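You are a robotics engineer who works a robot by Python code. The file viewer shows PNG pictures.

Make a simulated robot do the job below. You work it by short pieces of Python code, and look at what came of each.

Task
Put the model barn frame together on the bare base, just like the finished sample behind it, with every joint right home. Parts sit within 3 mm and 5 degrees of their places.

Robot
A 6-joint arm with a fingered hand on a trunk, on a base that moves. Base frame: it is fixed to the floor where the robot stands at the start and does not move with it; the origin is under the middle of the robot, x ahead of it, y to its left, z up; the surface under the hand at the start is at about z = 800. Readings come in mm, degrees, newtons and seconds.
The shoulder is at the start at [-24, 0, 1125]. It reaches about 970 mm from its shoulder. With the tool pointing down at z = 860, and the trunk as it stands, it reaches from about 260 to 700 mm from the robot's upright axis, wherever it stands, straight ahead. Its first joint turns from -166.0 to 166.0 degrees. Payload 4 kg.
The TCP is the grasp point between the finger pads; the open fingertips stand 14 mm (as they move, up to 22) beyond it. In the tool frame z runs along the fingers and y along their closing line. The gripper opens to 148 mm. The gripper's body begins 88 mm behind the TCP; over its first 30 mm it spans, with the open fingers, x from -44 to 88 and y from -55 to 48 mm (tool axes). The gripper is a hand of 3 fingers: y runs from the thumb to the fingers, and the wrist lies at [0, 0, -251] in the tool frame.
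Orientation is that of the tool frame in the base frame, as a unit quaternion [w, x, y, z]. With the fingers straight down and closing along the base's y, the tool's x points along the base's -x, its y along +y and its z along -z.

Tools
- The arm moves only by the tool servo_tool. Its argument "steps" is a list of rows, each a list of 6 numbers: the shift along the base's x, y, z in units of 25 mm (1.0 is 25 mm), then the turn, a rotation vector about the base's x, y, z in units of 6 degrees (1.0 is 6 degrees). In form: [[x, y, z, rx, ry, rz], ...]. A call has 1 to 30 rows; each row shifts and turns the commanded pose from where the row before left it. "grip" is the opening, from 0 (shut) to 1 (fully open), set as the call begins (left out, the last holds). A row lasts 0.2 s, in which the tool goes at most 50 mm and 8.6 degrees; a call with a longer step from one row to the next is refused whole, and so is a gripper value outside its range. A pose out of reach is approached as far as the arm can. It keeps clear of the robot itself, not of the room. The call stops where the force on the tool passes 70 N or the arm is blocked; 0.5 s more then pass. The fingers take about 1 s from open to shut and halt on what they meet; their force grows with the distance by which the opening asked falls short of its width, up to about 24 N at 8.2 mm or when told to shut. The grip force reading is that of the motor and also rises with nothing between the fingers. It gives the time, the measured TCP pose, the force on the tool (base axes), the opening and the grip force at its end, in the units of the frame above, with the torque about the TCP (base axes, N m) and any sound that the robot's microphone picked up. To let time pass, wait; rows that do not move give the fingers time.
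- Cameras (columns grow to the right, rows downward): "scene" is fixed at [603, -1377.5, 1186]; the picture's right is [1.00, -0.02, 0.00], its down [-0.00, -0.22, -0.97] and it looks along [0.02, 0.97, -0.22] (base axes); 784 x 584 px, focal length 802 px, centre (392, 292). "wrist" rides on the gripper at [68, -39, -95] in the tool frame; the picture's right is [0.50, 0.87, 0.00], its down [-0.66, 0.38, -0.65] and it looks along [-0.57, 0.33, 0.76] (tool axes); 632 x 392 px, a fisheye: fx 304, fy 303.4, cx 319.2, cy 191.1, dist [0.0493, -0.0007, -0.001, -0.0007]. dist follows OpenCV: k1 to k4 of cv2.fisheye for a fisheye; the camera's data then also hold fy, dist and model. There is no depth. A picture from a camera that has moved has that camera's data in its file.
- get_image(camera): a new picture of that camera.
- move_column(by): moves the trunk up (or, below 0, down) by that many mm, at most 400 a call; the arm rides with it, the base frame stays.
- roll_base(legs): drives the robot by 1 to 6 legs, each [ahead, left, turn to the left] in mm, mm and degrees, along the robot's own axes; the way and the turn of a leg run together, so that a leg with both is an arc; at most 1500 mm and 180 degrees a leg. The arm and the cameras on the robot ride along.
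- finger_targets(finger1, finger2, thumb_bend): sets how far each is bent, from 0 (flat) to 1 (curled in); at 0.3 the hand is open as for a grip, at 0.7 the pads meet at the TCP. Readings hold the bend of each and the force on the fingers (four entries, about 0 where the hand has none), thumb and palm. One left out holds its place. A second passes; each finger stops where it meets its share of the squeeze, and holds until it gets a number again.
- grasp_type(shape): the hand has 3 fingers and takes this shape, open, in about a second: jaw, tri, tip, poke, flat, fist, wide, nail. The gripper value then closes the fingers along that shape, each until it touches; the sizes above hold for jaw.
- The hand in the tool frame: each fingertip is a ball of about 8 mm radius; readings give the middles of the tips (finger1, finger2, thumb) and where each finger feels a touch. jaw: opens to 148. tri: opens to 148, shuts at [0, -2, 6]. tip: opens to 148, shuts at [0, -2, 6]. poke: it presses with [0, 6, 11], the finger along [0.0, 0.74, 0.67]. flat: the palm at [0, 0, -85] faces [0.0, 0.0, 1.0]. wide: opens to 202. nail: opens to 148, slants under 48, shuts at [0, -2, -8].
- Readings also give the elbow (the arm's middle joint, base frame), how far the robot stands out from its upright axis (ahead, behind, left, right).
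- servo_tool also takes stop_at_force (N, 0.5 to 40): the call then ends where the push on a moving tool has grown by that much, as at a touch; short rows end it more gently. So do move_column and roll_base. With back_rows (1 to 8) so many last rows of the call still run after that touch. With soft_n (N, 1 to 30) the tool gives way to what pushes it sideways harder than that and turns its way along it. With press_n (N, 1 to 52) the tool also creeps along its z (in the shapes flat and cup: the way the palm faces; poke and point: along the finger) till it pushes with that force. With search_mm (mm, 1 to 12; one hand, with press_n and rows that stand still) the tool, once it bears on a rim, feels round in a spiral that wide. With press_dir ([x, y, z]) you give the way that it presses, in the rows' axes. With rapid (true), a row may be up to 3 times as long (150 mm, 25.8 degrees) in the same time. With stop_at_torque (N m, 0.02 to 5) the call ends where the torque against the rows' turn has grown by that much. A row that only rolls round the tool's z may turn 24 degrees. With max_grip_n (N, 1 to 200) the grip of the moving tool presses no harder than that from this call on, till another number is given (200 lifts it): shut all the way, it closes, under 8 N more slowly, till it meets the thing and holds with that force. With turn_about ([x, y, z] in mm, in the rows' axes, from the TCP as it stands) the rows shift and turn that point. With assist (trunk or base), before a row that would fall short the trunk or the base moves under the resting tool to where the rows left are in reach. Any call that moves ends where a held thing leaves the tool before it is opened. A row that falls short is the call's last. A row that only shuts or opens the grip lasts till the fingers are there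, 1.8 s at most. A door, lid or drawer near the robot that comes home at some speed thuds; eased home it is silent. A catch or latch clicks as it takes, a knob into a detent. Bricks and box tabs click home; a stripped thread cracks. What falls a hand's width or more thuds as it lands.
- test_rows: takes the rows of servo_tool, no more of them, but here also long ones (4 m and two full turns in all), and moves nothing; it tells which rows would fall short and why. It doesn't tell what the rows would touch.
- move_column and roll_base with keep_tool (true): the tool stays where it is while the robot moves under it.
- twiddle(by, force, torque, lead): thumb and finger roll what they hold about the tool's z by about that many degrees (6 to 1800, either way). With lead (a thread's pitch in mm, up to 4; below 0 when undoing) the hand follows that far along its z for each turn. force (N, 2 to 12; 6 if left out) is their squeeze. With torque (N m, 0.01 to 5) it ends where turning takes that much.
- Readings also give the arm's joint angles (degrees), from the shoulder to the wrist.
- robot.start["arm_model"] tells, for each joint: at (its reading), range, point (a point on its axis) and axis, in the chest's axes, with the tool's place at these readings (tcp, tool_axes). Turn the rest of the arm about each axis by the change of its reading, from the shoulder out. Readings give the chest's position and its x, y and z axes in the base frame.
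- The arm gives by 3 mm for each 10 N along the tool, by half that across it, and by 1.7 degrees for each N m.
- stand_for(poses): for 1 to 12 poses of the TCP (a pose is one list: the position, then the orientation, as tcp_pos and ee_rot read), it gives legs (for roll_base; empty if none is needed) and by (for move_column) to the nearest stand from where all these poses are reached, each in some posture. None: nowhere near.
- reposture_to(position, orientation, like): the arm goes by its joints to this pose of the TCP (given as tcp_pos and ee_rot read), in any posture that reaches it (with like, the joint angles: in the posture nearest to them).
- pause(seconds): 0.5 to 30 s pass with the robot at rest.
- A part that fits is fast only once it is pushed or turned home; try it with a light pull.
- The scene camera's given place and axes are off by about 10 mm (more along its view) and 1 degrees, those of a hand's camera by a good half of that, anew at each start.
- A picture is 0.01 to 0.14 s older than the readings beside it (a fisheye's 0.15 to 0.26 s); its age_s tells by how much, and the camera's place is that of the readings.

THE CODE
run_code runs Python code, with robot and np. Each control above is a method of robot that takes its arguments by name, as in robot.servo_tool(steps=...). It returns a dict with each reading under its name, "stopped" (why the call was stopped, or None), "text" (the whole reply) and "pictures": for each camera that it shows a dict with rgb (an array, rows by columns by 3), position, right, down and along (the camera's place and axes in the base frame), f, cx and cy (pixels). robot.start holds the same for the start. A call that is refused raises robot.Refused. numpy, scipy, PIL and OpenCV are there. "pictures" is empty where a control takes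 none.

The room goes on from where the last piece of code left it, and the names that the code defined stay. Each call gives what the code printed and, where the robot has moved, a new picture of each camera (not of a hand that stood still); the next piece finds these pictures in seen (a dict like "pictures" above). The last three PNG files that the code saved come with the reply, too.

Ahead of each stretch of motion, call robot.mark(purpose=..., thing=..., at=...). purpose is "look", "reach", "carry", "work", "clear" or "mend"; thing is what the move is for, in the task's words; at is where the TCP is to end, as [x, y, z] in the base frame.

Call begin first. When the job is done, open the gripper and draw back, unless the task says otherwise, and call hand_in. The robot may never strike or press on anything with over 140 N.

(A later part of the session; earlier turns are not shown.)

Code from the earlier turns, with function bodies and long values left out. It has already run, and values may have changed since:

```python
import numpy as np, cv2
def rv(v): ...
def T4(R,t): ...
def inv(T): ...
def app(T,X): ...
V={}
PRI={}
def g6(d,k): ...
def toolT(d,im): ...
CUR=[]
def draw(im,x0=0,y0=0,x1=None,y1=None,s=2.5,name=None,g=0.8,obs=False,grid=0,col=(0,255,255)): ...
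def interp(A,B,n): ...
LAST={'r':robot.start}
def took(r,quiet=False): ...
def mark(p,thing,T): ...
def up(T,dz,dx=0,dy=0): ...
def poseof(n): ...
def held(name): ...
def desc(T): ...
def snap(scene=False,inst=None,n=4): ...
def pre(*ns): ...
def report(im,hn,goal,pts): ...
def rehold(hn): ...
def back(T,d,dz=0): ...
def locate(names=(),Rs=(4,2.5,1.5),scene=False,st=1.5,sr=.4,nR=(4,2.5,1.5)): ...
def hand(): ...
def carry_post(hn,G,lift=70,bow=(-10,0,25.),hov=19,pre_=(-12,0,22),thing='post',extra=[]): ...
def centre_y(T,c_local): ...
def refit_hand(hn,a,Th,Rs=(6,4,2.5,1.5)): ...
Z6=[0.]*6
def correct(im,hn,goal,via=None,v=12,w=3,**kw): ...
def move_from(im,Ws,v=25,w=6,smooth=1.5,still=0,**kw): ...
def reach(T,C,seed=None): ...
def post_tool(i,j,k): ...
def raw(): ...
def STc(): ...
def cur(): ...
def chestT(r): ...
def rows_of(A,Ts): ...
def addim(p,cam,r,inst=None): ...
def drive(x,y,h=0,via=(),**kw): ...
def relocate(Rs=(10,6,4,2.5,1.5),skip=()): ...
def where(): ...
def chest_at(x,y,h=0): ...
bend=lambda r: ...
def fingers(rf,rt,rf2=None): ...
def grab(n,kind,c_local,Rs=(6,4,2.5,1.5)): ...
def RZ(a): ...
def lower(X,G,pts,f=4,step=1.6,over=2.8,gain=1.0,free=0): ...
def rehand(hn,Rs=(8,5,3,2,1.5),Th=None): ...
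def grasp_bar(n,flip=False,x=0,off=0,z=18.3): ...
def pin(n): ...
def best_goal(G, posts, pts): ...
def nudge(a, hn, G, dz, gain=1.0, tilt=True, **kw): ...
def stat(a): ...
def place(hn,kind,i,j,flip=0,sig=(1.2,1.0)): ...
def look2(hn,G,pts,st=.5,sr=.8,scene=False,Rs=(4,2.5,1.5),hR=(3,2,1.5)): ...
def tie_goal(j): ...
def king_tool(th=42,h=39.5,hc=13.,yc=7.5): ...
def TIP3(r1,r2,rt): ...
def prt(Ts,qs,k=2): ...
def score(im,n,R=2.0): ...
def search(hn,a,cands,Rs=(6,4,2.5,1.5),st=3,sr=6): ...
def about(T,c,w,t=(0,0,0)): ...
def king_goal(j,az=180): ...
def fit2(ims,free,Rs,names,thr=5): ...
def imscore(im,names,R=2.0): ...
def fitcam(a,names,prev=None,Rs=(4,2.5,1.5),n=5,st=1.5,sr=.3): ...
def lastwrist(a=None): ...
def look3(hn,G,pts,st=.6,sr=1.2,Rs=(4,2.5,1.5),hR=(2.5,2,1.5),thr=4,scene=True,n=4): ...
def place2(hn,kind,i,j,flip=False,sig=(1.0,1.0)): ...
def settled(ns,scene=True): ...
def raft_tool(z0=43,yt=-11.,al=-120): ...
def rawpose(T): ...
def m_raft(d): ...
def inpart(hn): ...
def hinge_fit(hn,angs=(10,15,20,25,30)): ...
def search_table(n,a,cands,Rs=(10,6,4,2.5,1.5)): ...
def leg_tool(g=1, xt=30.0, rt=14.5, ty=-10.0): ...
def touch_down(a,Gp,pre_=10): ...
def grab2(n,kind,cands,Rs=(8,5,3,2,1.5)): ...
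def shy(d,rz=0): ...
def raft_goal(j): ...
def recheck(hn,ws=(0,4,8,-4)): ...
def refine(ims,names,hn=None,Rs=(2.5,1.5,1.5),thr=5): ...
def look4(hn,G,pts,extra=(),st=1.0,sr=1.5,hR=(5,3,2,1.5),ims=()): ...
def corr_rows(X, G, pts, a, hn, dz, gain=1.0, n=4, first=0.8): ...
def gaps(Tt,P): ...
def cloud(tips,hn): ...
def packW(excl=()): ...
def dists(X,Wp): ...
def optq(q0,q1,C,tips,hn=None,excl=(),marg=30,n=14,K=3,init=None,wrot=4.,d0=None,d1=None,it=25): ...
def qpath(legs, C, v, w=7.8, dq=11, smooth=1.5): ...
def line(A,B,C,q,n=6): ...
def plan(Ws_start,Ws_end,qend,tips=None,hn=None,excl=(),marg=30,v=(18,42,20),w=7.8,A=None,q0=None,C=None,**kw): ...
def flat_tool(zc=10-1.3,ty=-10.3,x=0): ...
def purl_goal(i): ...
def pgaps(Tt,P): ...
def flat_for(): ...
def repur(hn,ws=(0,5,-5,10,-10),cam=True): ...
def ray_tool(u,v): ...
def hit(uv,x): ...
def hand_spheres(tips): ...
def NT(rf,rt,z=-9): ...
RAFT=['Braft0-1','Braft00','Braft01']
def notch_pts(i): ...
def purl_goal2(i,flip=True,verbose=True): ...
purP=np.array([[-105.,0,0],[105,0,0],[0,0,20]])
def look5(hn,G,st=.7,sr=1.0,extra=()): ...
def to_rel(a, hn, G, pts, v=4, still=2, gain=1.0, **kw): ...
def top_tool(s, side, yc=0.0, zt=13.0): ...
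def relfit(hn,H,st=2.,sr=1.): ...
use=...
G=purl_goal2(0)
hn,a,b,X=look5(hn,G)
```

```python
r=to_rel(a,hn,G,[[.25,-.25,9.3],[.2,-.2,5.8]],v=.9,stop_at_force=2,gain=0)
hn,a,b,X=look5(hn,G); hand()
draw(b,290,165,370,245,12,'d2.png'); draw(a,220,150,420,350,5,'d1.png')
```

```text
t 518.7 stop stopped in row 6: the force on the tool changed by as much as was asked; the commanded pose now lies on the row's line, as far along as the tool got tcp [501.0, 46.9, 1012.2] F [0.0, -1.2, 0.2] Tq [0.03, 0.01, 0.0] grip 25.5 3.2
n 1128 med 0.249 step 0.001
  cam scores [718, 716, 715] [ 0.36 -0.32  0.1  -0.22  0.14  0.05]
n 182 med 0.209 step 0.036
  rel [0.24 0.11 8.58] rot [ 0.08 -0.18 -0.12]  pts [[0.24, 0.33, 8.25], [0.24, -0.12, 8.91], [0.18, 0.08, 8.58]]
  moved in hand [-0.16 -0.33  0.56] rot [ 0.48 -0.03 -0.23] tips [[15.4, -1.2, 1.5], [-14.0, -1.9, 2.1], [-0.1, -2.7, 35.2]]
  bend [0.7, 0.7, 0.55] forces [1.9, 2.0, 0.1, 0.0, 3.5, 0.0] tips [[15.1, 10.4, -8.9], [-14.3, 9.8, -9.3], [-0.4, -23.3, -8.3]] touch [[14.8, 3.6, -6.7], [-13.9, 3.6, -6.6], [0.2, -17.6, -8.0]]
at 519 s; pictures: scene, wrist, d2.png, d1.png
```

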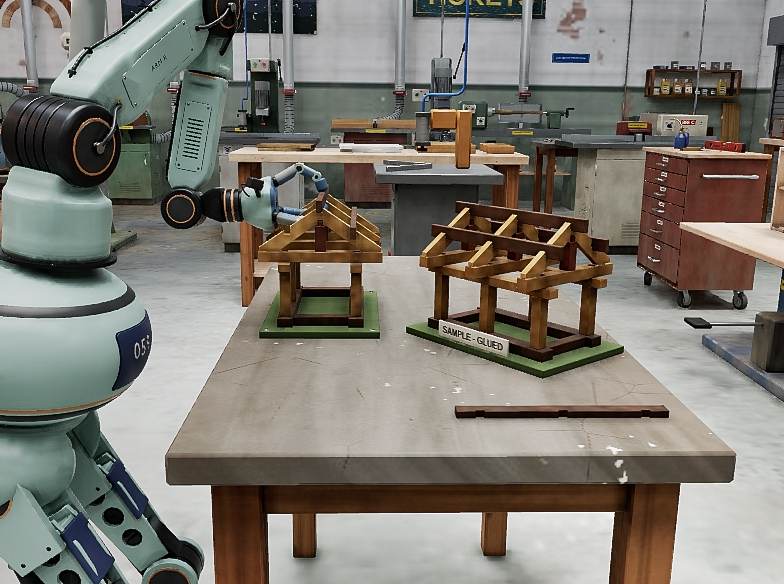

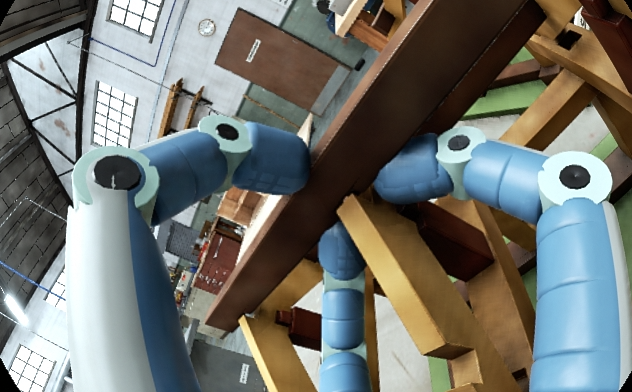

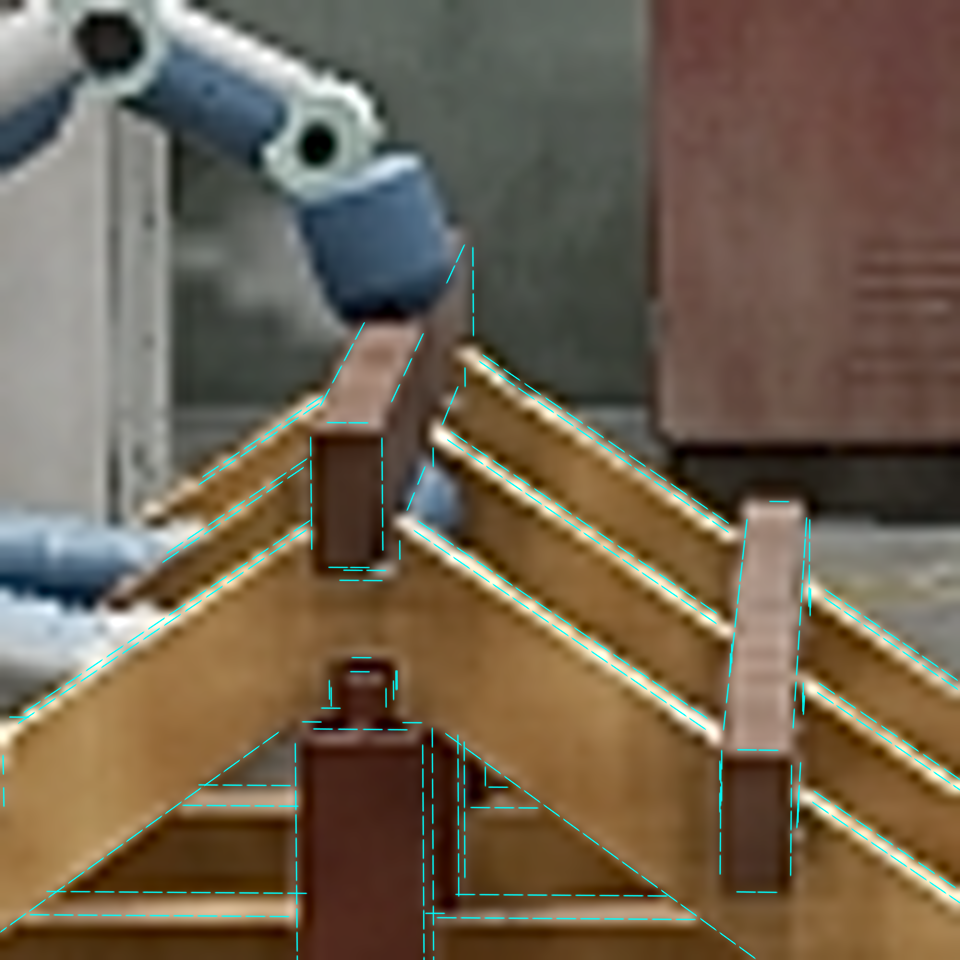

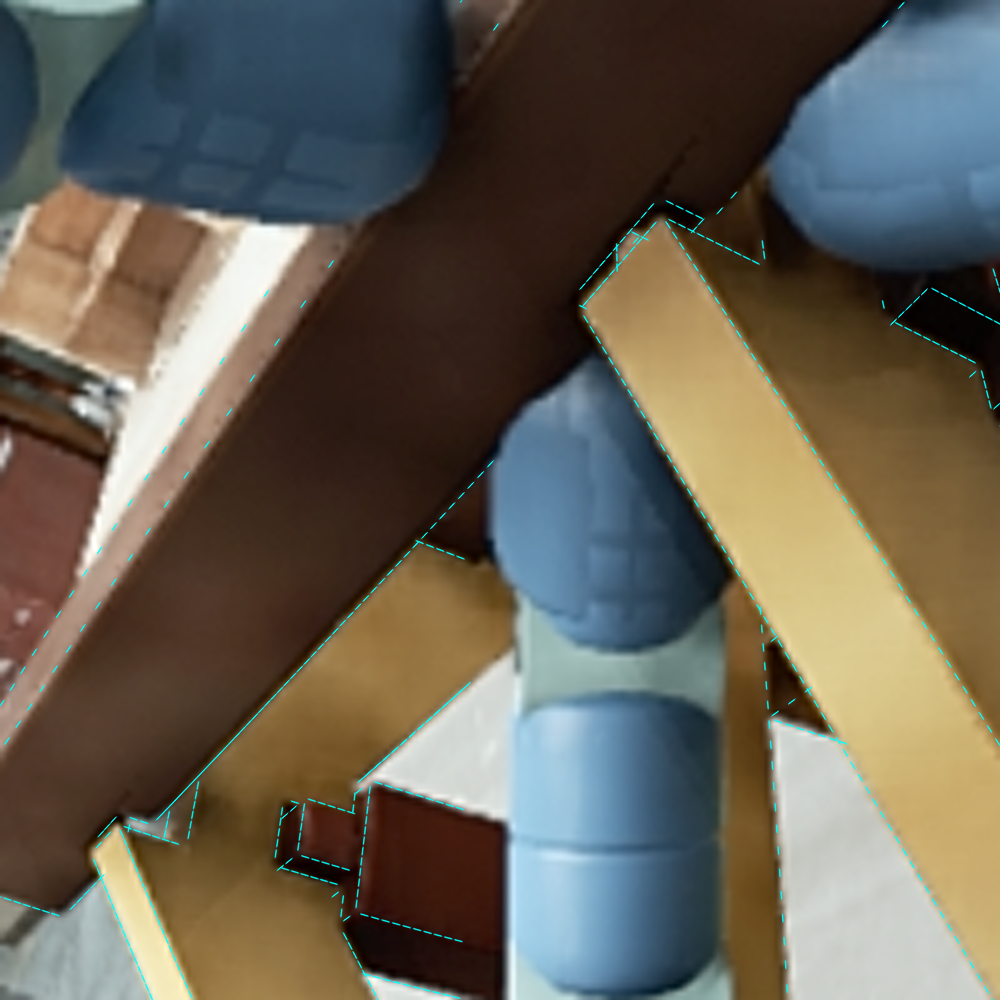

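```python
mark('work','purlin',G@inv(held(hn)))
ey=G[:3,1]; ez=np.array([0,0,1.])
rows=[list(np.r_[d/25,0,0,0]) for d in (.3*ey+.3*ez,.3*ey,-.8*ez,-.8*ez,-.8*ez,-.8*ez)]
r=took(robot.servo_tool(steps=rows+[Z6]*2,stop_at_force=2))
hn,a,b,X=look5(hn,G); hand()
draw(b,290,165,370,245,12,'d2.png'); draw(a,220,150,420,350,5,'d1.png')
```

```text
t 520.4 stop None tcp [500.6, 46.5, 1009.1] F [0.0, 0.6, 1.3] Tq [0.02, 0.12, -0.02] grip 25.1 4.8
n 1136 med 0.247 step 0.0
  cam scores [714, 714, 714] [-0.23 -0.02  0.09 -0.14  0.06 -0.03]
n 73 med 0.498 step 0.036
  rel [0.15 0.13 4.83] rot [-0.27  0.34 -0.16]  pts [[0.16, 0.44, 5.45], [0.15, -0.17, 4.22], [0.27, 0.23, 4.83]]
  moved in hand [-0.02  0.07 -0.33] rot [-0.23  0.47 -0.05] tips [[15.7, -0.9, -2.4], [-14.1, -2.0, -1.3], [0.3, -2.0, 29.8]]
  bend [0.7, 0.7, 0.55] forces [3.2, 1.2, 0.1, 0.0, 4.5, 0.9] tips [[15.5, 10.9, -8.5], [-14.3, 9.8, -9.3], [0.0, -21.3, -7.7]] touch [[13.8, 3.4, -7.2], [-15.4, 4.1, -7.6], [0.1, -15.9, -7.9]]
at 520 s; pictures: scene, wrist, d2.png, d1.png
```

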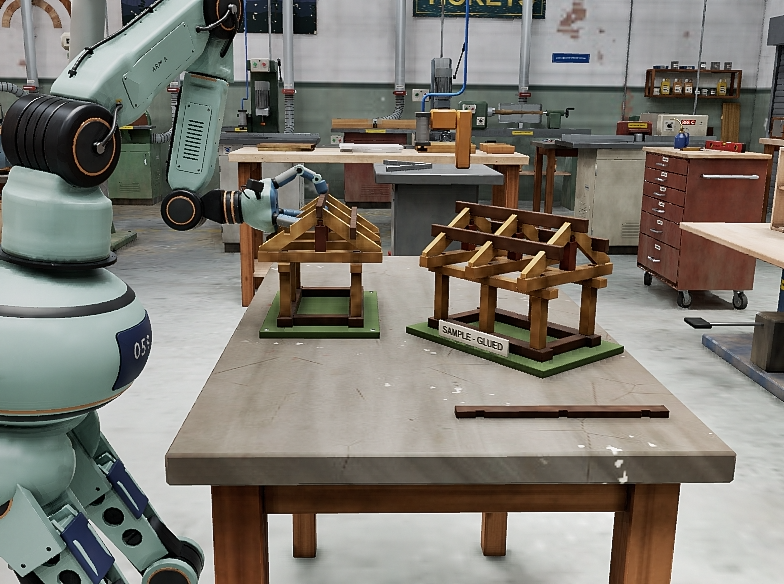

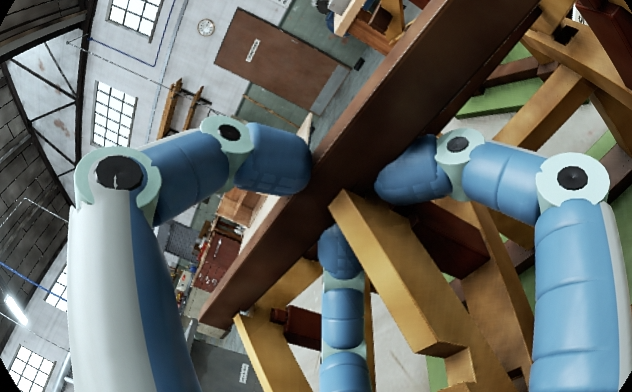

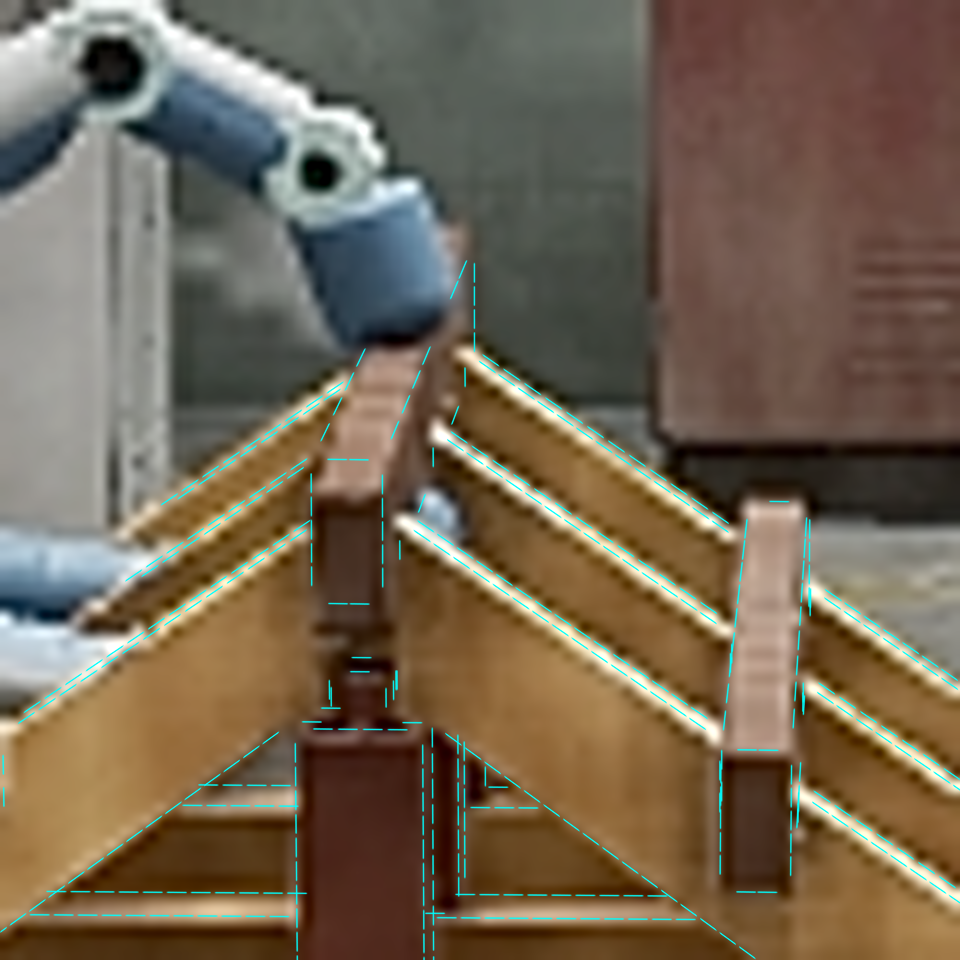

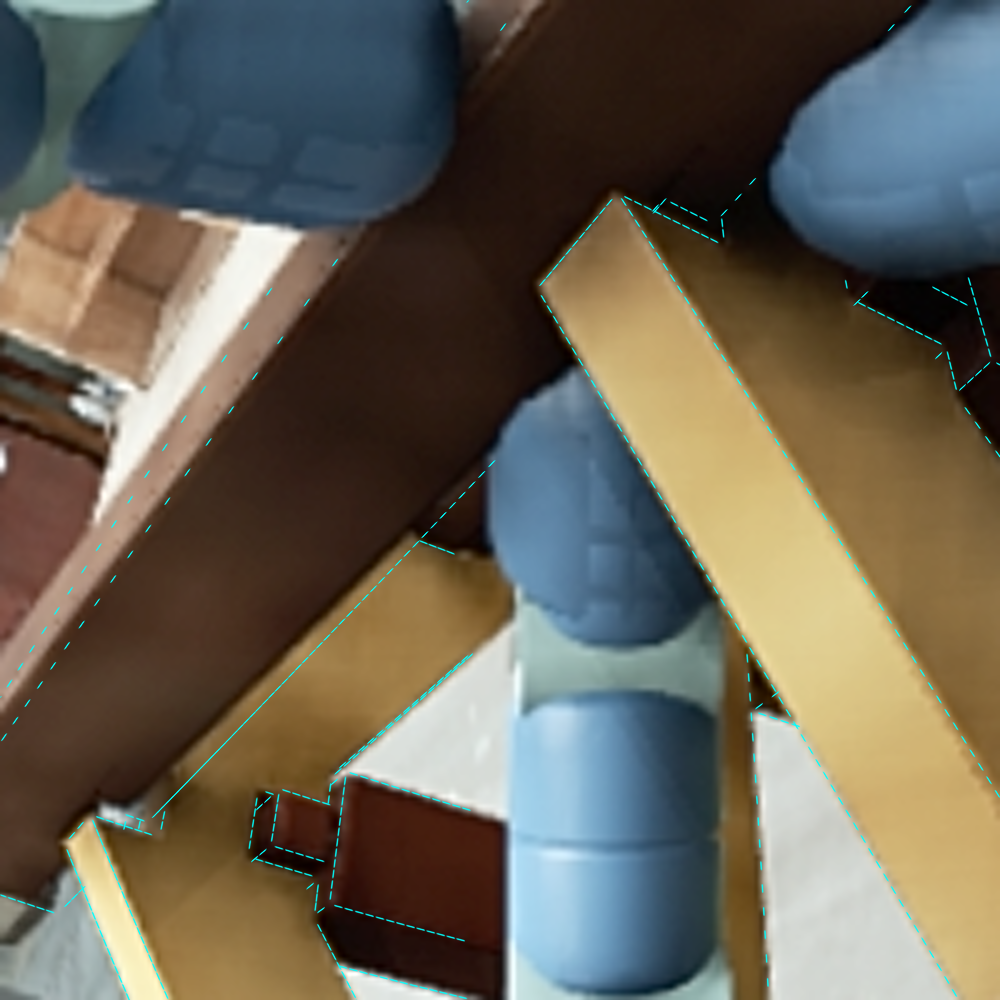

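```python
H=held(hn)
H=search(hn,a,[H@T4(rv([0,w,0]),[0,0,d]) for w in (1.2,1.8,2.4) for d in (0,.5)],Rs=(3,2,1.5),st=.8,sr=1.5); fit2([a,b],pre(hn),(2,1.5),[hn],5); X=report(a,hn,G,purP)
draw(b,300,175,345,225,20,'d2.png'); draw(a,195,280,275,350,13,'d1.png'); draw(a,195,280,275,350,13,'d3.png',col=None) if 0 else None
```

```text
scores [86, 86, 86, 86, 86, 74]
n 138 med 0.117 step 0.009
n 159 med 0.201 step 0.016
  rel [0.51 0.48 4.72] rot [0.83 1.97 0.04]  pts [[0.57, 0.39, 8.32], [0.45, 0.58, 1.11], [1.19, 0.2, 4.7]]
at 520 s; pictures: d2.png, d1.png
```

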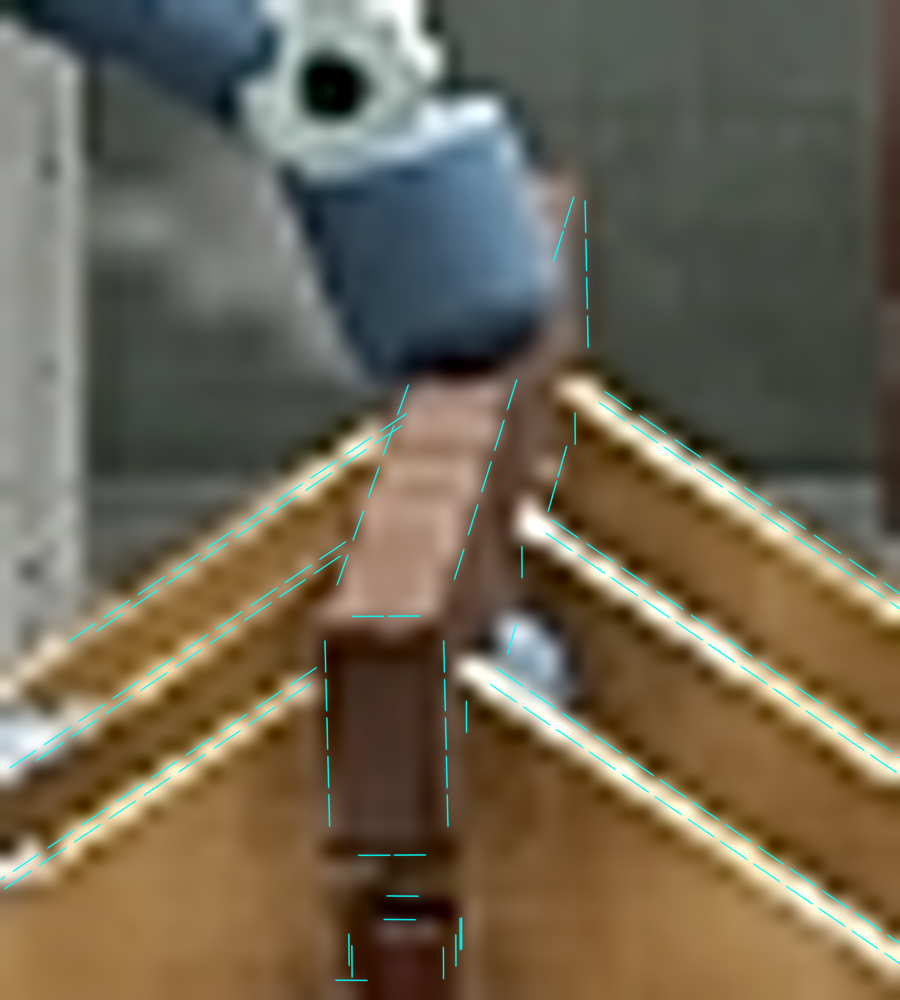

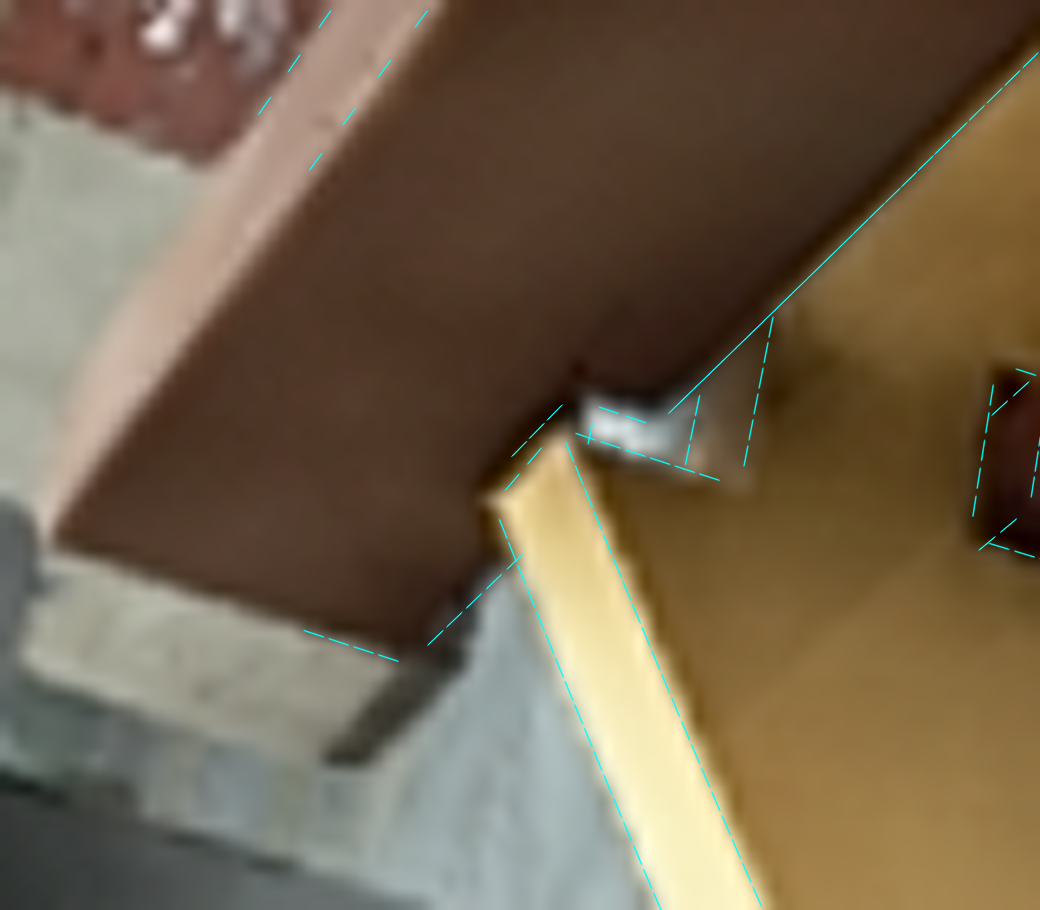

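```python
Tt=toolT(V,a); c0=(Tt@held(hn))[:3,3]
B=T4(np.eye(3),-.35*ey)@about(Tt,c0,[0,0,.45])
print(desc(inv(Tt)@B))
r=took(robot.servo_tool(steps=rows_of(Tt,interp(Tt,B,3))+[Z6]*2,stop_at_force=3))
def look6(hn,G,ws=(0,-1,-2,1)):
    H=held(hn); hn=rehold(hn); pv=lastwrist(); a,b=snap(True); fitcam(a,[m for m in CUR if m!=hn],pv,n=3)
    search(hn,a,[H@T4(rv([0,w,0]),[0,0,0]) for w in ws],Rs=(3,2,1.5),st=.8,sr=1.2); fit2([a,b],pre(hn),(2,1.5),[hn],5); X=report(a,hn,G,purP)
    print('  moved in hand',desc(inv(H)@held(hn)),'tips',app(inv(G)@toolT(V,a),LAST['r']['fingertips']).round(1).tolist()); return hn,a,b,X
hn,a,b,X=look6(hn,G); hand()
draw(b,300,175,345,225,20,'d2.png'); draw(a,195,280,275,350,13,'d1.png')
```

```text
[ 0.38 -3.91 -0.35] rot [0.   0.   0.45]
t 521.6 stop None tcp [501.2, 47.8, 1012.9] F [-0.7, 0.4, -0.9] Tq [-0.02, 0.01, -0.03] grip 25.1 4.1
n 1125 med 0.237 step 0.0
  cam scores [724, 723, 722] [ 0.51 -0.65 -0.21 -0.26  0.14  0.04]
  scores [114, 98, 19, 14]
n 158 med 0.142 step 0.011
n 183 med 0.246 step 0.036
  rel [-0.72  0.06  8.92] rot [1.35 0.41 0.12]  pts [[-0.72, -0.17, 9.66], [-0.72, 0.29, 8.17], [-0.58, -0.41, 8.91]]
  moved in hand [-0.31  0.11 -0.12] rot [ 0.47 -2.05  0.13] tips [[14.0, -1.4, 2.4], [-16.0, -2.2, 1.4], [-0.4, -2.5, 34.1]]
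  bend [0.7, 0.7, 0.55] forces [2.5, 2.0, 0.0, 0.1, 4.0, 0.0] tips [[14.8, 10.2, -8.5], [-15.2, 11.5, -9.1], [0.0, -21.3, -7.7]] touch [[13.9, 3.8, -6.8], [-14.2, 3.7, -5.4], [0.5, -16.3, -8.0]]
at 522 s; pictures: scene, wrist, d2.png, d1.png
```

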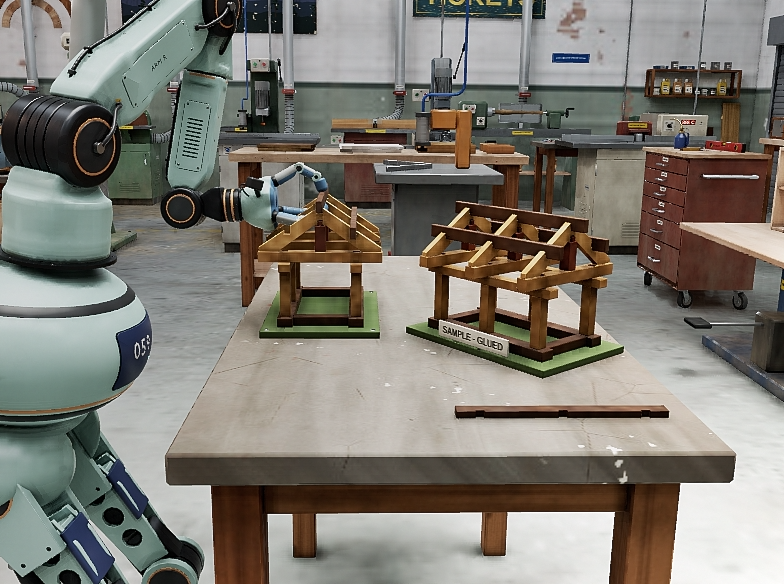

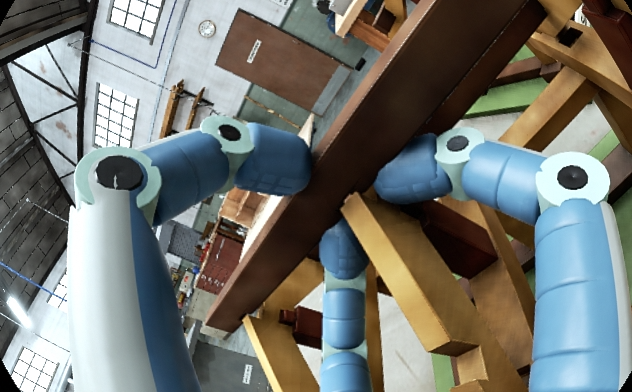

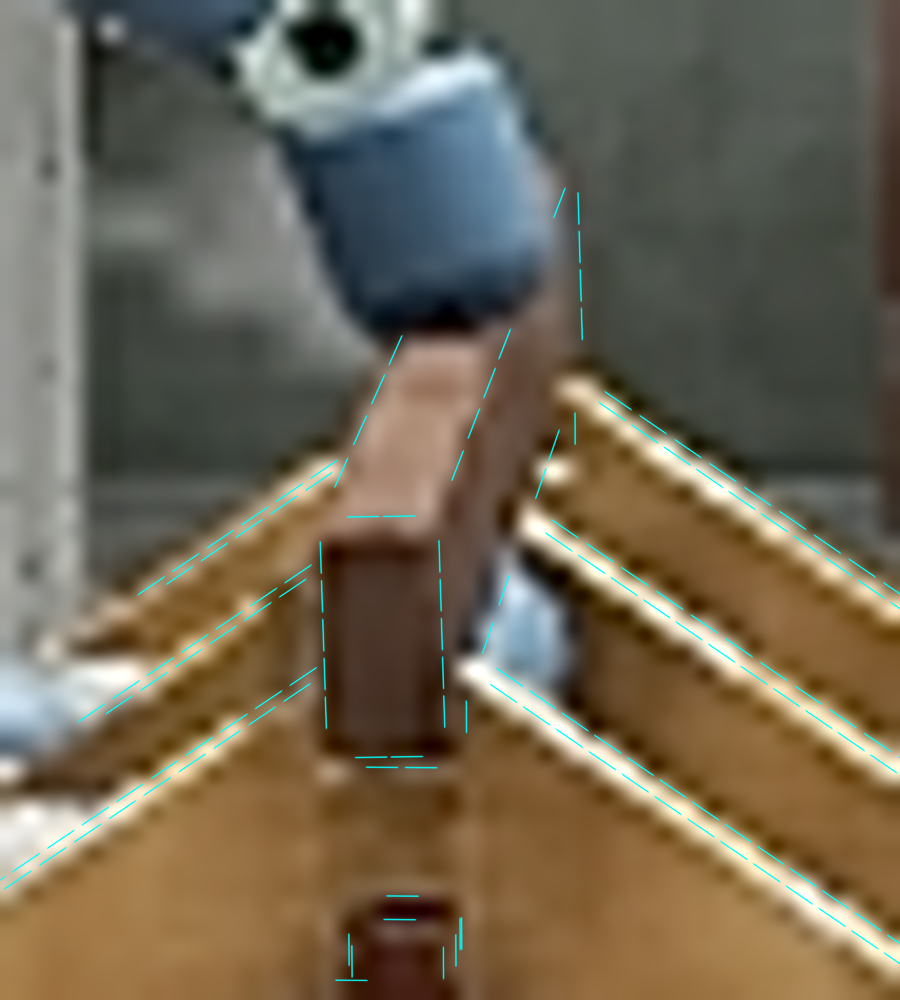

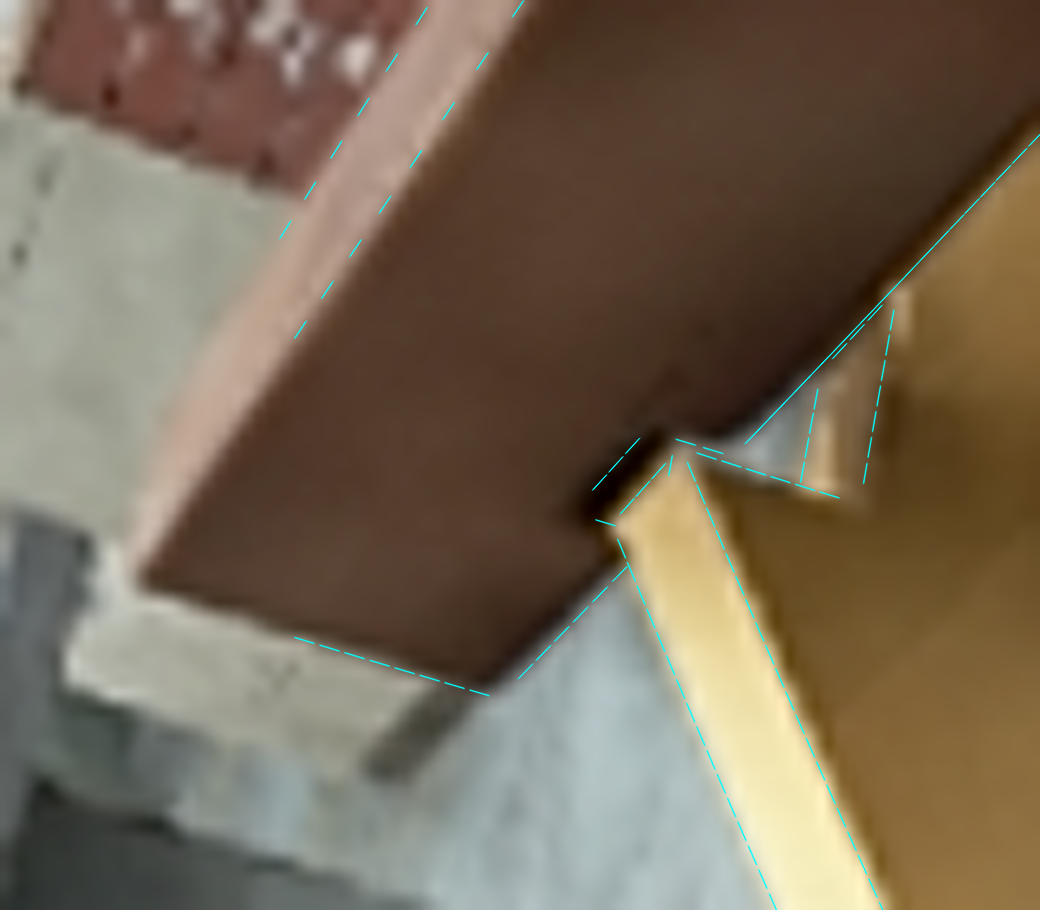

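```python
ex=G[:3,0]
rows=[list(np.r_[d/25,0,0,0]) for d in (.35*ex-.5*ez,-.8*ez,-.8*ez,-.8*ez,-.8*ez,-.6*ez)]
r=took(robot.servo_tool(steps=rows+[Z6]*2,stop_at_force=2))
hn,a,b,X=look6(hn,G,ws=(0,1,2,-1)); hand()
draw(b,300,175,345,225,20,'d2.png'); draw(a,195,280,275,350,13,'d1.png')
```

```text
t 523.4 stop None tcp [500.0, 47.1, 1008.5] F [0.3, -0.8, 1.0] Tq [0.02, 0.06, 0.02] grip 25.1 4.1
n 1118 med 0.24 step 0.001
  cam scores [699, 697, 697] [ 0.15  0.19 -0.16 -0.31  0.07  0.03]
  scores [100, 100, 100, 15]
n 142 med 0.13 step 0.0
n 170 med 0.181 step 0.02
  rel [0.07 0.16 4.72] rot [1.49 0.37 0.11]  pts [[0.07, -0.05, 5.39], [0.07, 0.36, 4.05], [0.2, -0.36, 4.71]]
  moved in hand [ 0.02 -0.04  0.06] rot [ 0.24 -0.05 -0.02] tips [[14.8, -1.3, -1.8], [-15.2, -2.1, -2.8], [0.4, -2.4, 29.8]]
  bend [0.7, 0.7, 0.55] forces [2.4, 2.2, 0.0, 0.1, 4.0, 0.6] tips [[14.8, 10.2, -8.5], [-15.2, 11.5, -9.1], [0.0, -21.3, -7.7]] touch [[14.6, 4.4, -6.7], [-14.5, 4.3, -6.2], [0.3, -16.2, -8.6]]
at 523 s; pictures: scene, wrist, d2.png, d1.png
```

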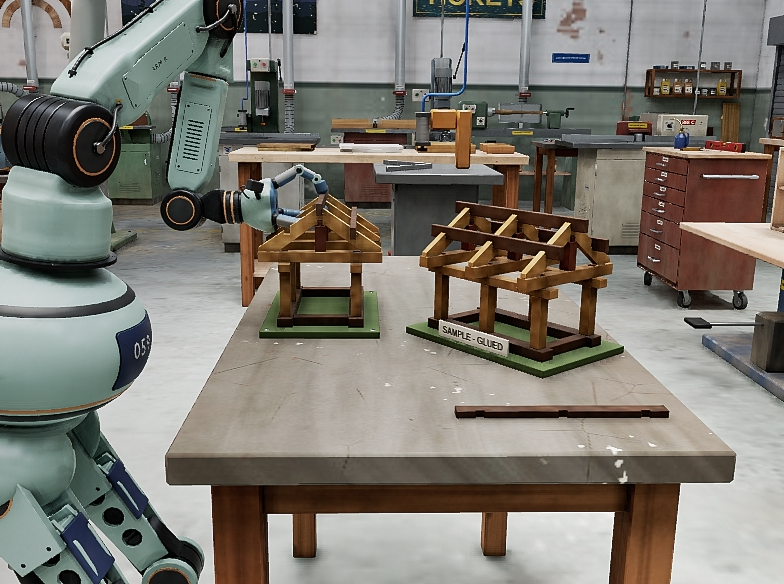

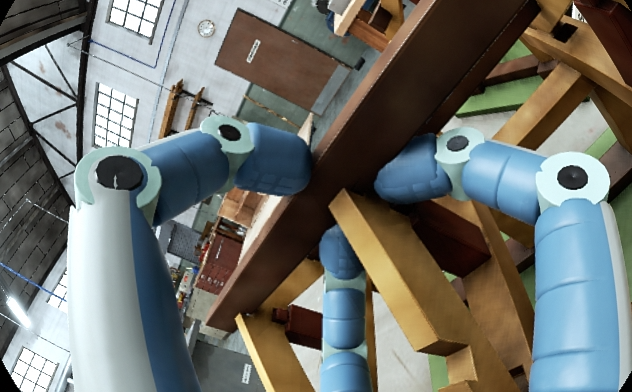

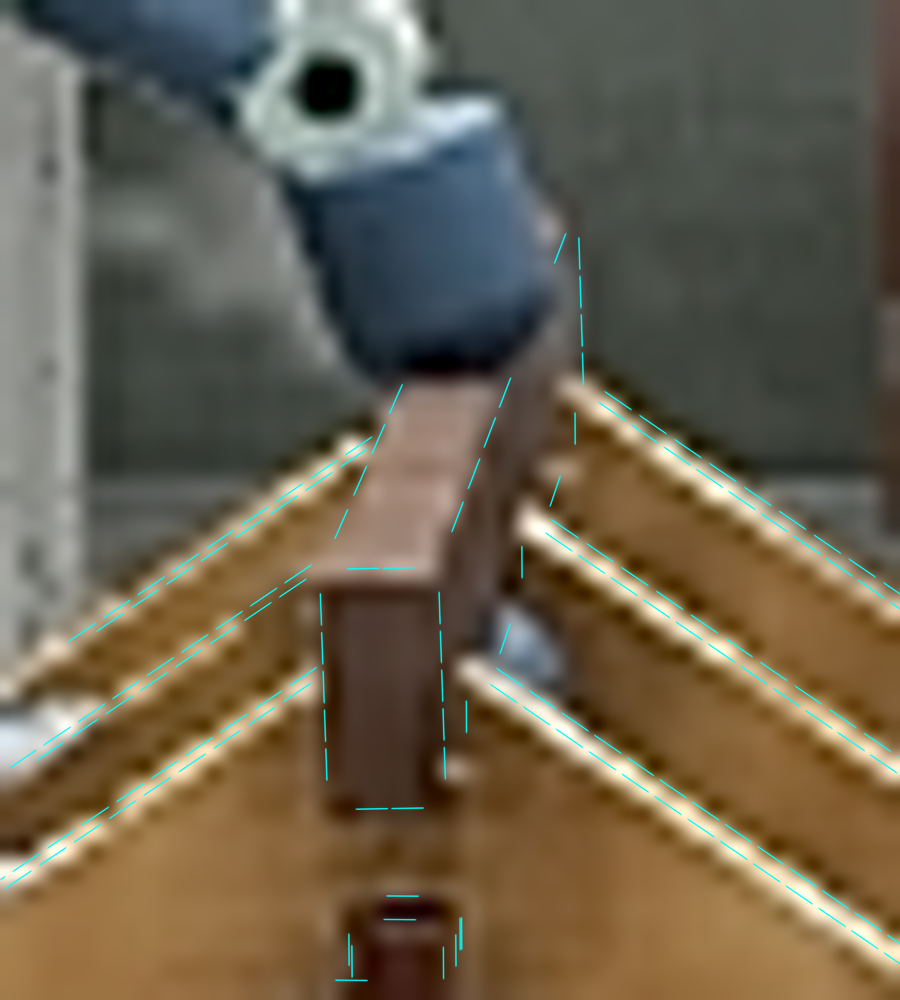

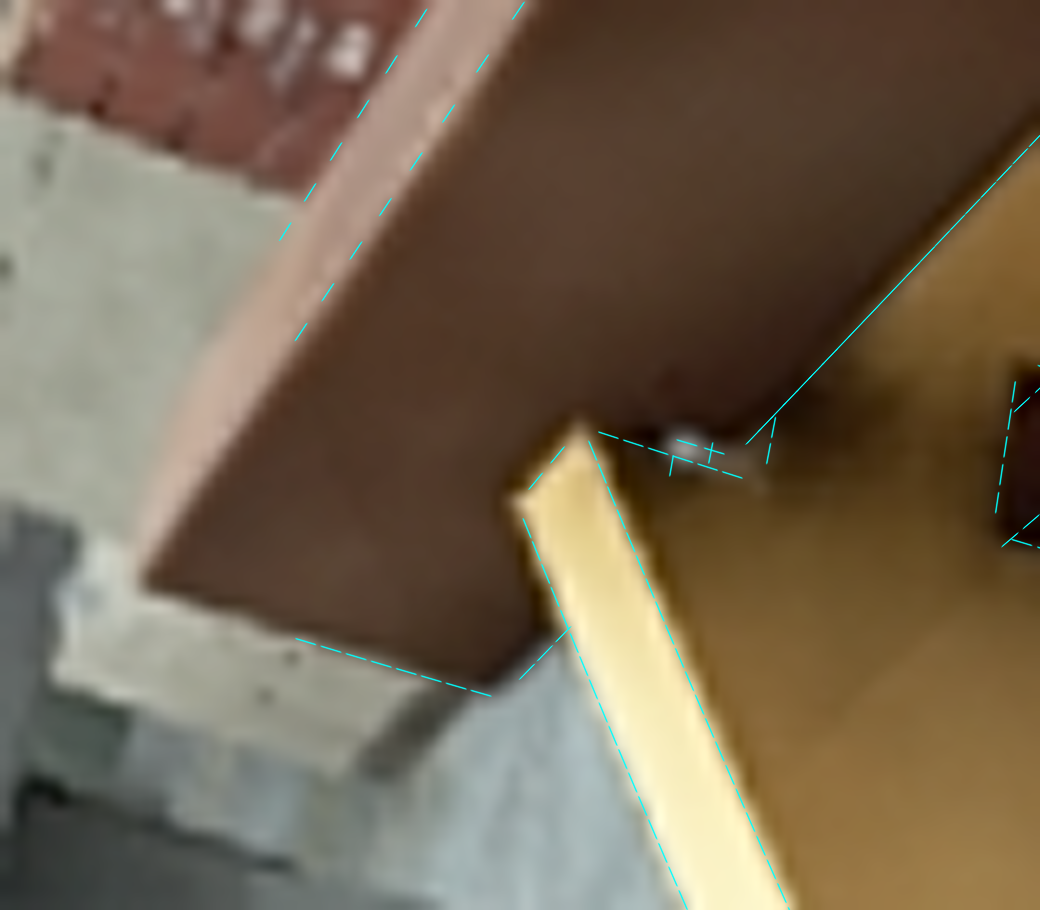

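```python
Tt=toolT(V,a); Hi=inv(held(hn)); X=inv(G)@Tt@held(hn)
B1=G@T4(rv([-.2,.25,.1]),[0.05,.1,4.5])@Hi
B2=G@T4(rv([-1.1,.15,.1]),[0.05,.05,1.8])@Hi
print(desc(inv(Tt)@B1),desc(inv(Tt)@B2))
r=took(robot.servo_tool(steps=rows_of(Tt,interp(Tt,B1,2)+interp(B1,B2,4))+[Z6]*2,stop_at_force=2.5))
hn,a,b,X=look6(hn,G,ws=(0,1,-1)); hand()
draw(b,255,160,375,250,8,'d2.png'); draw(a,195,280,275,350,13,'d1.png')
```

```text
[-0.02  0.41  0.04] rot [-1.69  0.02 -0.11] [ 0.    3.21 -0.1 ] rot [-2.59  0.02 -0.2 ]
t 525.2 stop None tcp [500.1, 45.0, 1004.9] F [0.2, 1.2, 0.5] Tq [0.0, 0.05, 0.0] grip 25.1 4.5
n 1147 med 0.271 step 0.001
  cam scores [694, 694, 693] [-1.31 -0.78  0.34 -0.24  0.12 -0.1 ]
  scores [94, 94, 60]
n 137 med 0.149 step 0.001
n 172 med 0.196 step 0.008
  rel [0.16 0.   1.42] rot [-0.45  0.25 -0.04]  pts [[0.16, 0.08, 1.88], [0.16, -0.07, 0.96], [0.25, 0.16, 1.42]]
  moved in hand [-0.13  0.13  0.08] rot [ 0.39  0.16 -0.07] tips [[15.1, -1.9, -5.0], [-14.8, -2.4, -4.9], [0.5, -1.6, 26.5]]
  bend [0.7, 0.7, 0.55] forces [2.8, 3.2, 0.0, 0.0, 4.4, 0.1] tips [[14.8, 10.2, -8.5], [-15.1, 10.2, -8.9], [0.0, -21.3, -7.7]] touch [[14.3, 4.2, -6.9], [-13.2, 6.6, -7.6], [0.7, -16.0, -8.1]]
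at 525 s; pictures: scene, wrist, d2.png, d1.png
```

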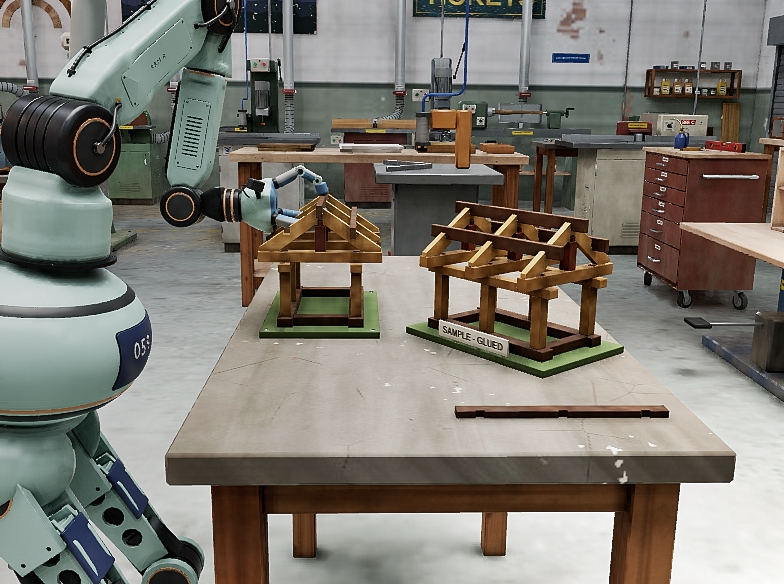

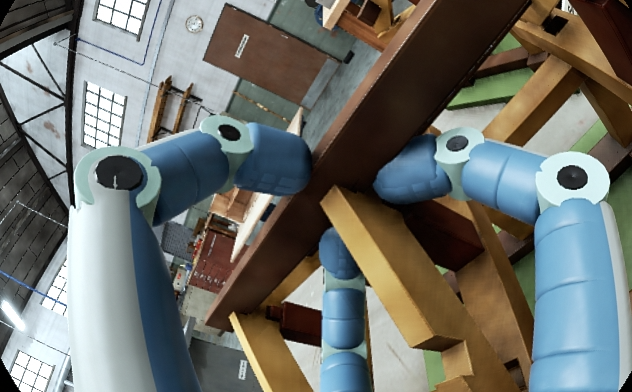

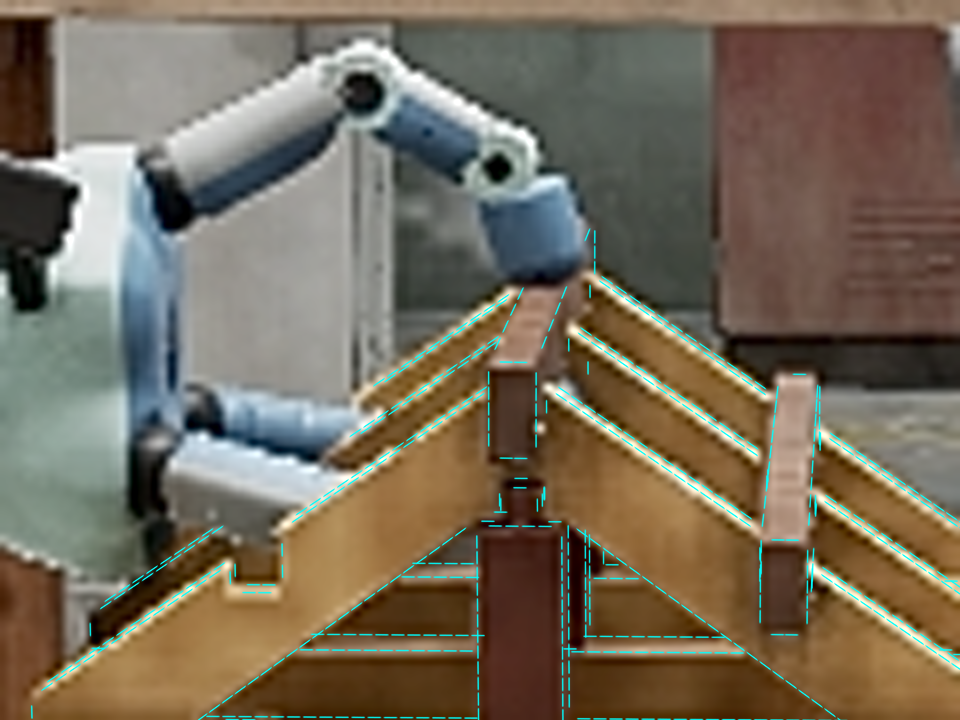

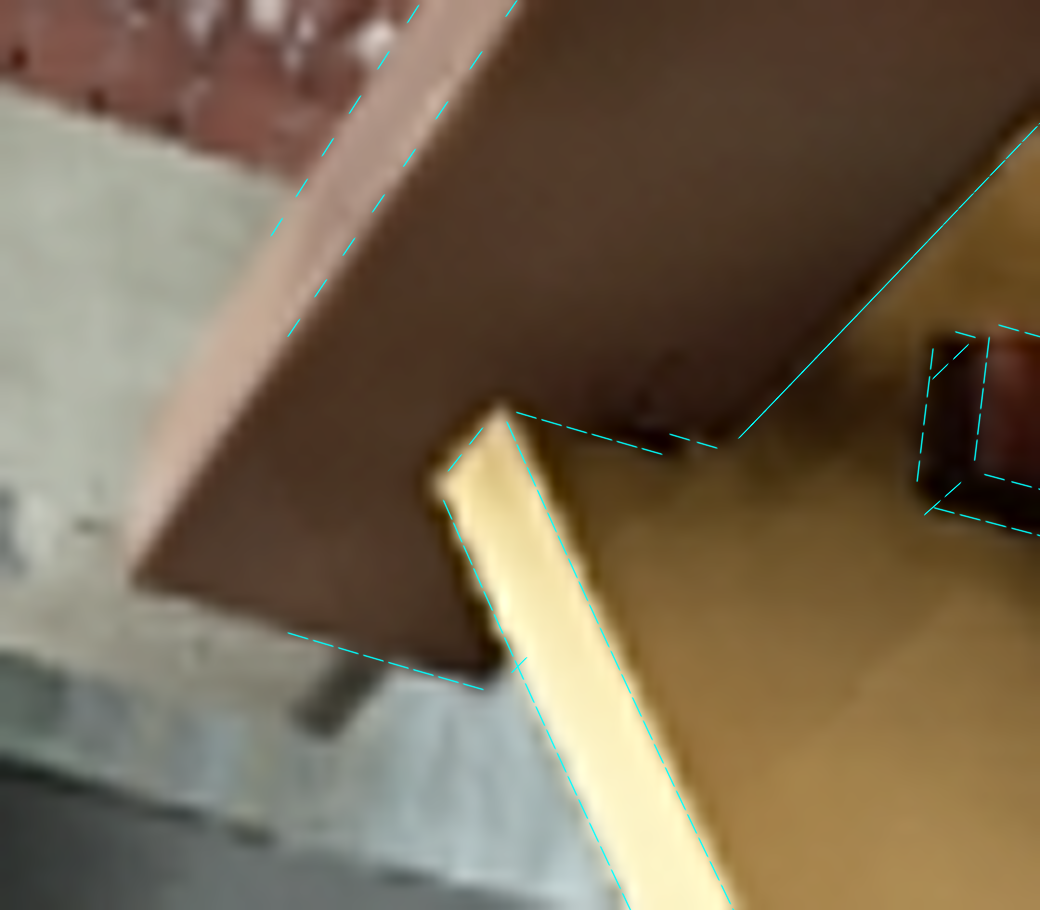

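```python
mark('clear','purlin',up(toolT(V,a),10,-60))
r=took(robot.servo_tool(steps=[Z6]*4,grip=44/148,max_grip_n=200)); hand()
pv=a; nrid=place2(hn,'purlin',0,0,flip=True); a,b=snap(True); fitcam(a,[m for m in CUR if m!=nrid],pv,n=3); refine([a,b],[nrid])
Pr=poseof(nrid); print(desc(inv(G)@Pr), app(inv(G)@Pr,[[-105,0,0],[105,0,0]]).round(2).tolist()); pgaps(toolT(V,a),Pr)
draw(b,255,160,395,345,5.5,'d2.png'); draw(a,100,0,560,392,2.2,'d1.png')
```

```text
t 526.8 stop None tcp [500.2, 44.9, 1004.8] F [-0.5, 0.6, 0.3] Tq [0.02, 0.02, 0.0] grip 46.7 0.0
  bend [0.62, 0.62, 0.5] forces [0.0, 0.1, 0.0, 0.1, 0.1, 0.0] tips [[25.8, 15.2, -8.5], [-25.8, 14.9, -7.8], [-0.1, -31.7, -8.3]] touch None
n 1267 med 0.28 step 0.0
  cam scores [723, 720, 720] [-0.99 -0.83  0.31 -0.25  0.07 -0.04]
n 4069 med 0.181 step 0.002
n 4070 med 0.181 step 0.001
   Bpurlin00 [ 0.07 -0.1   0.1  -0.09  0.04 -0.13] [0.17, 0.17, 0.08, 0.64, 0.05, 0.05]
[-0.07 -0.13  0.1 ] rot [ 0.09 -0.04 -0.  ] [[-105.07, -0.13, 0.03], [104.93, -0.13, 0.17]]
  tips [[26.5, -1.6, -10.3], [-25.1, -1.2, -9.6], [1.0, -2.1, 36.8]] gaps [2.3 1.6] 8.8
at 527 s; pictures: scene, wrist, d2.png, d1.png
```

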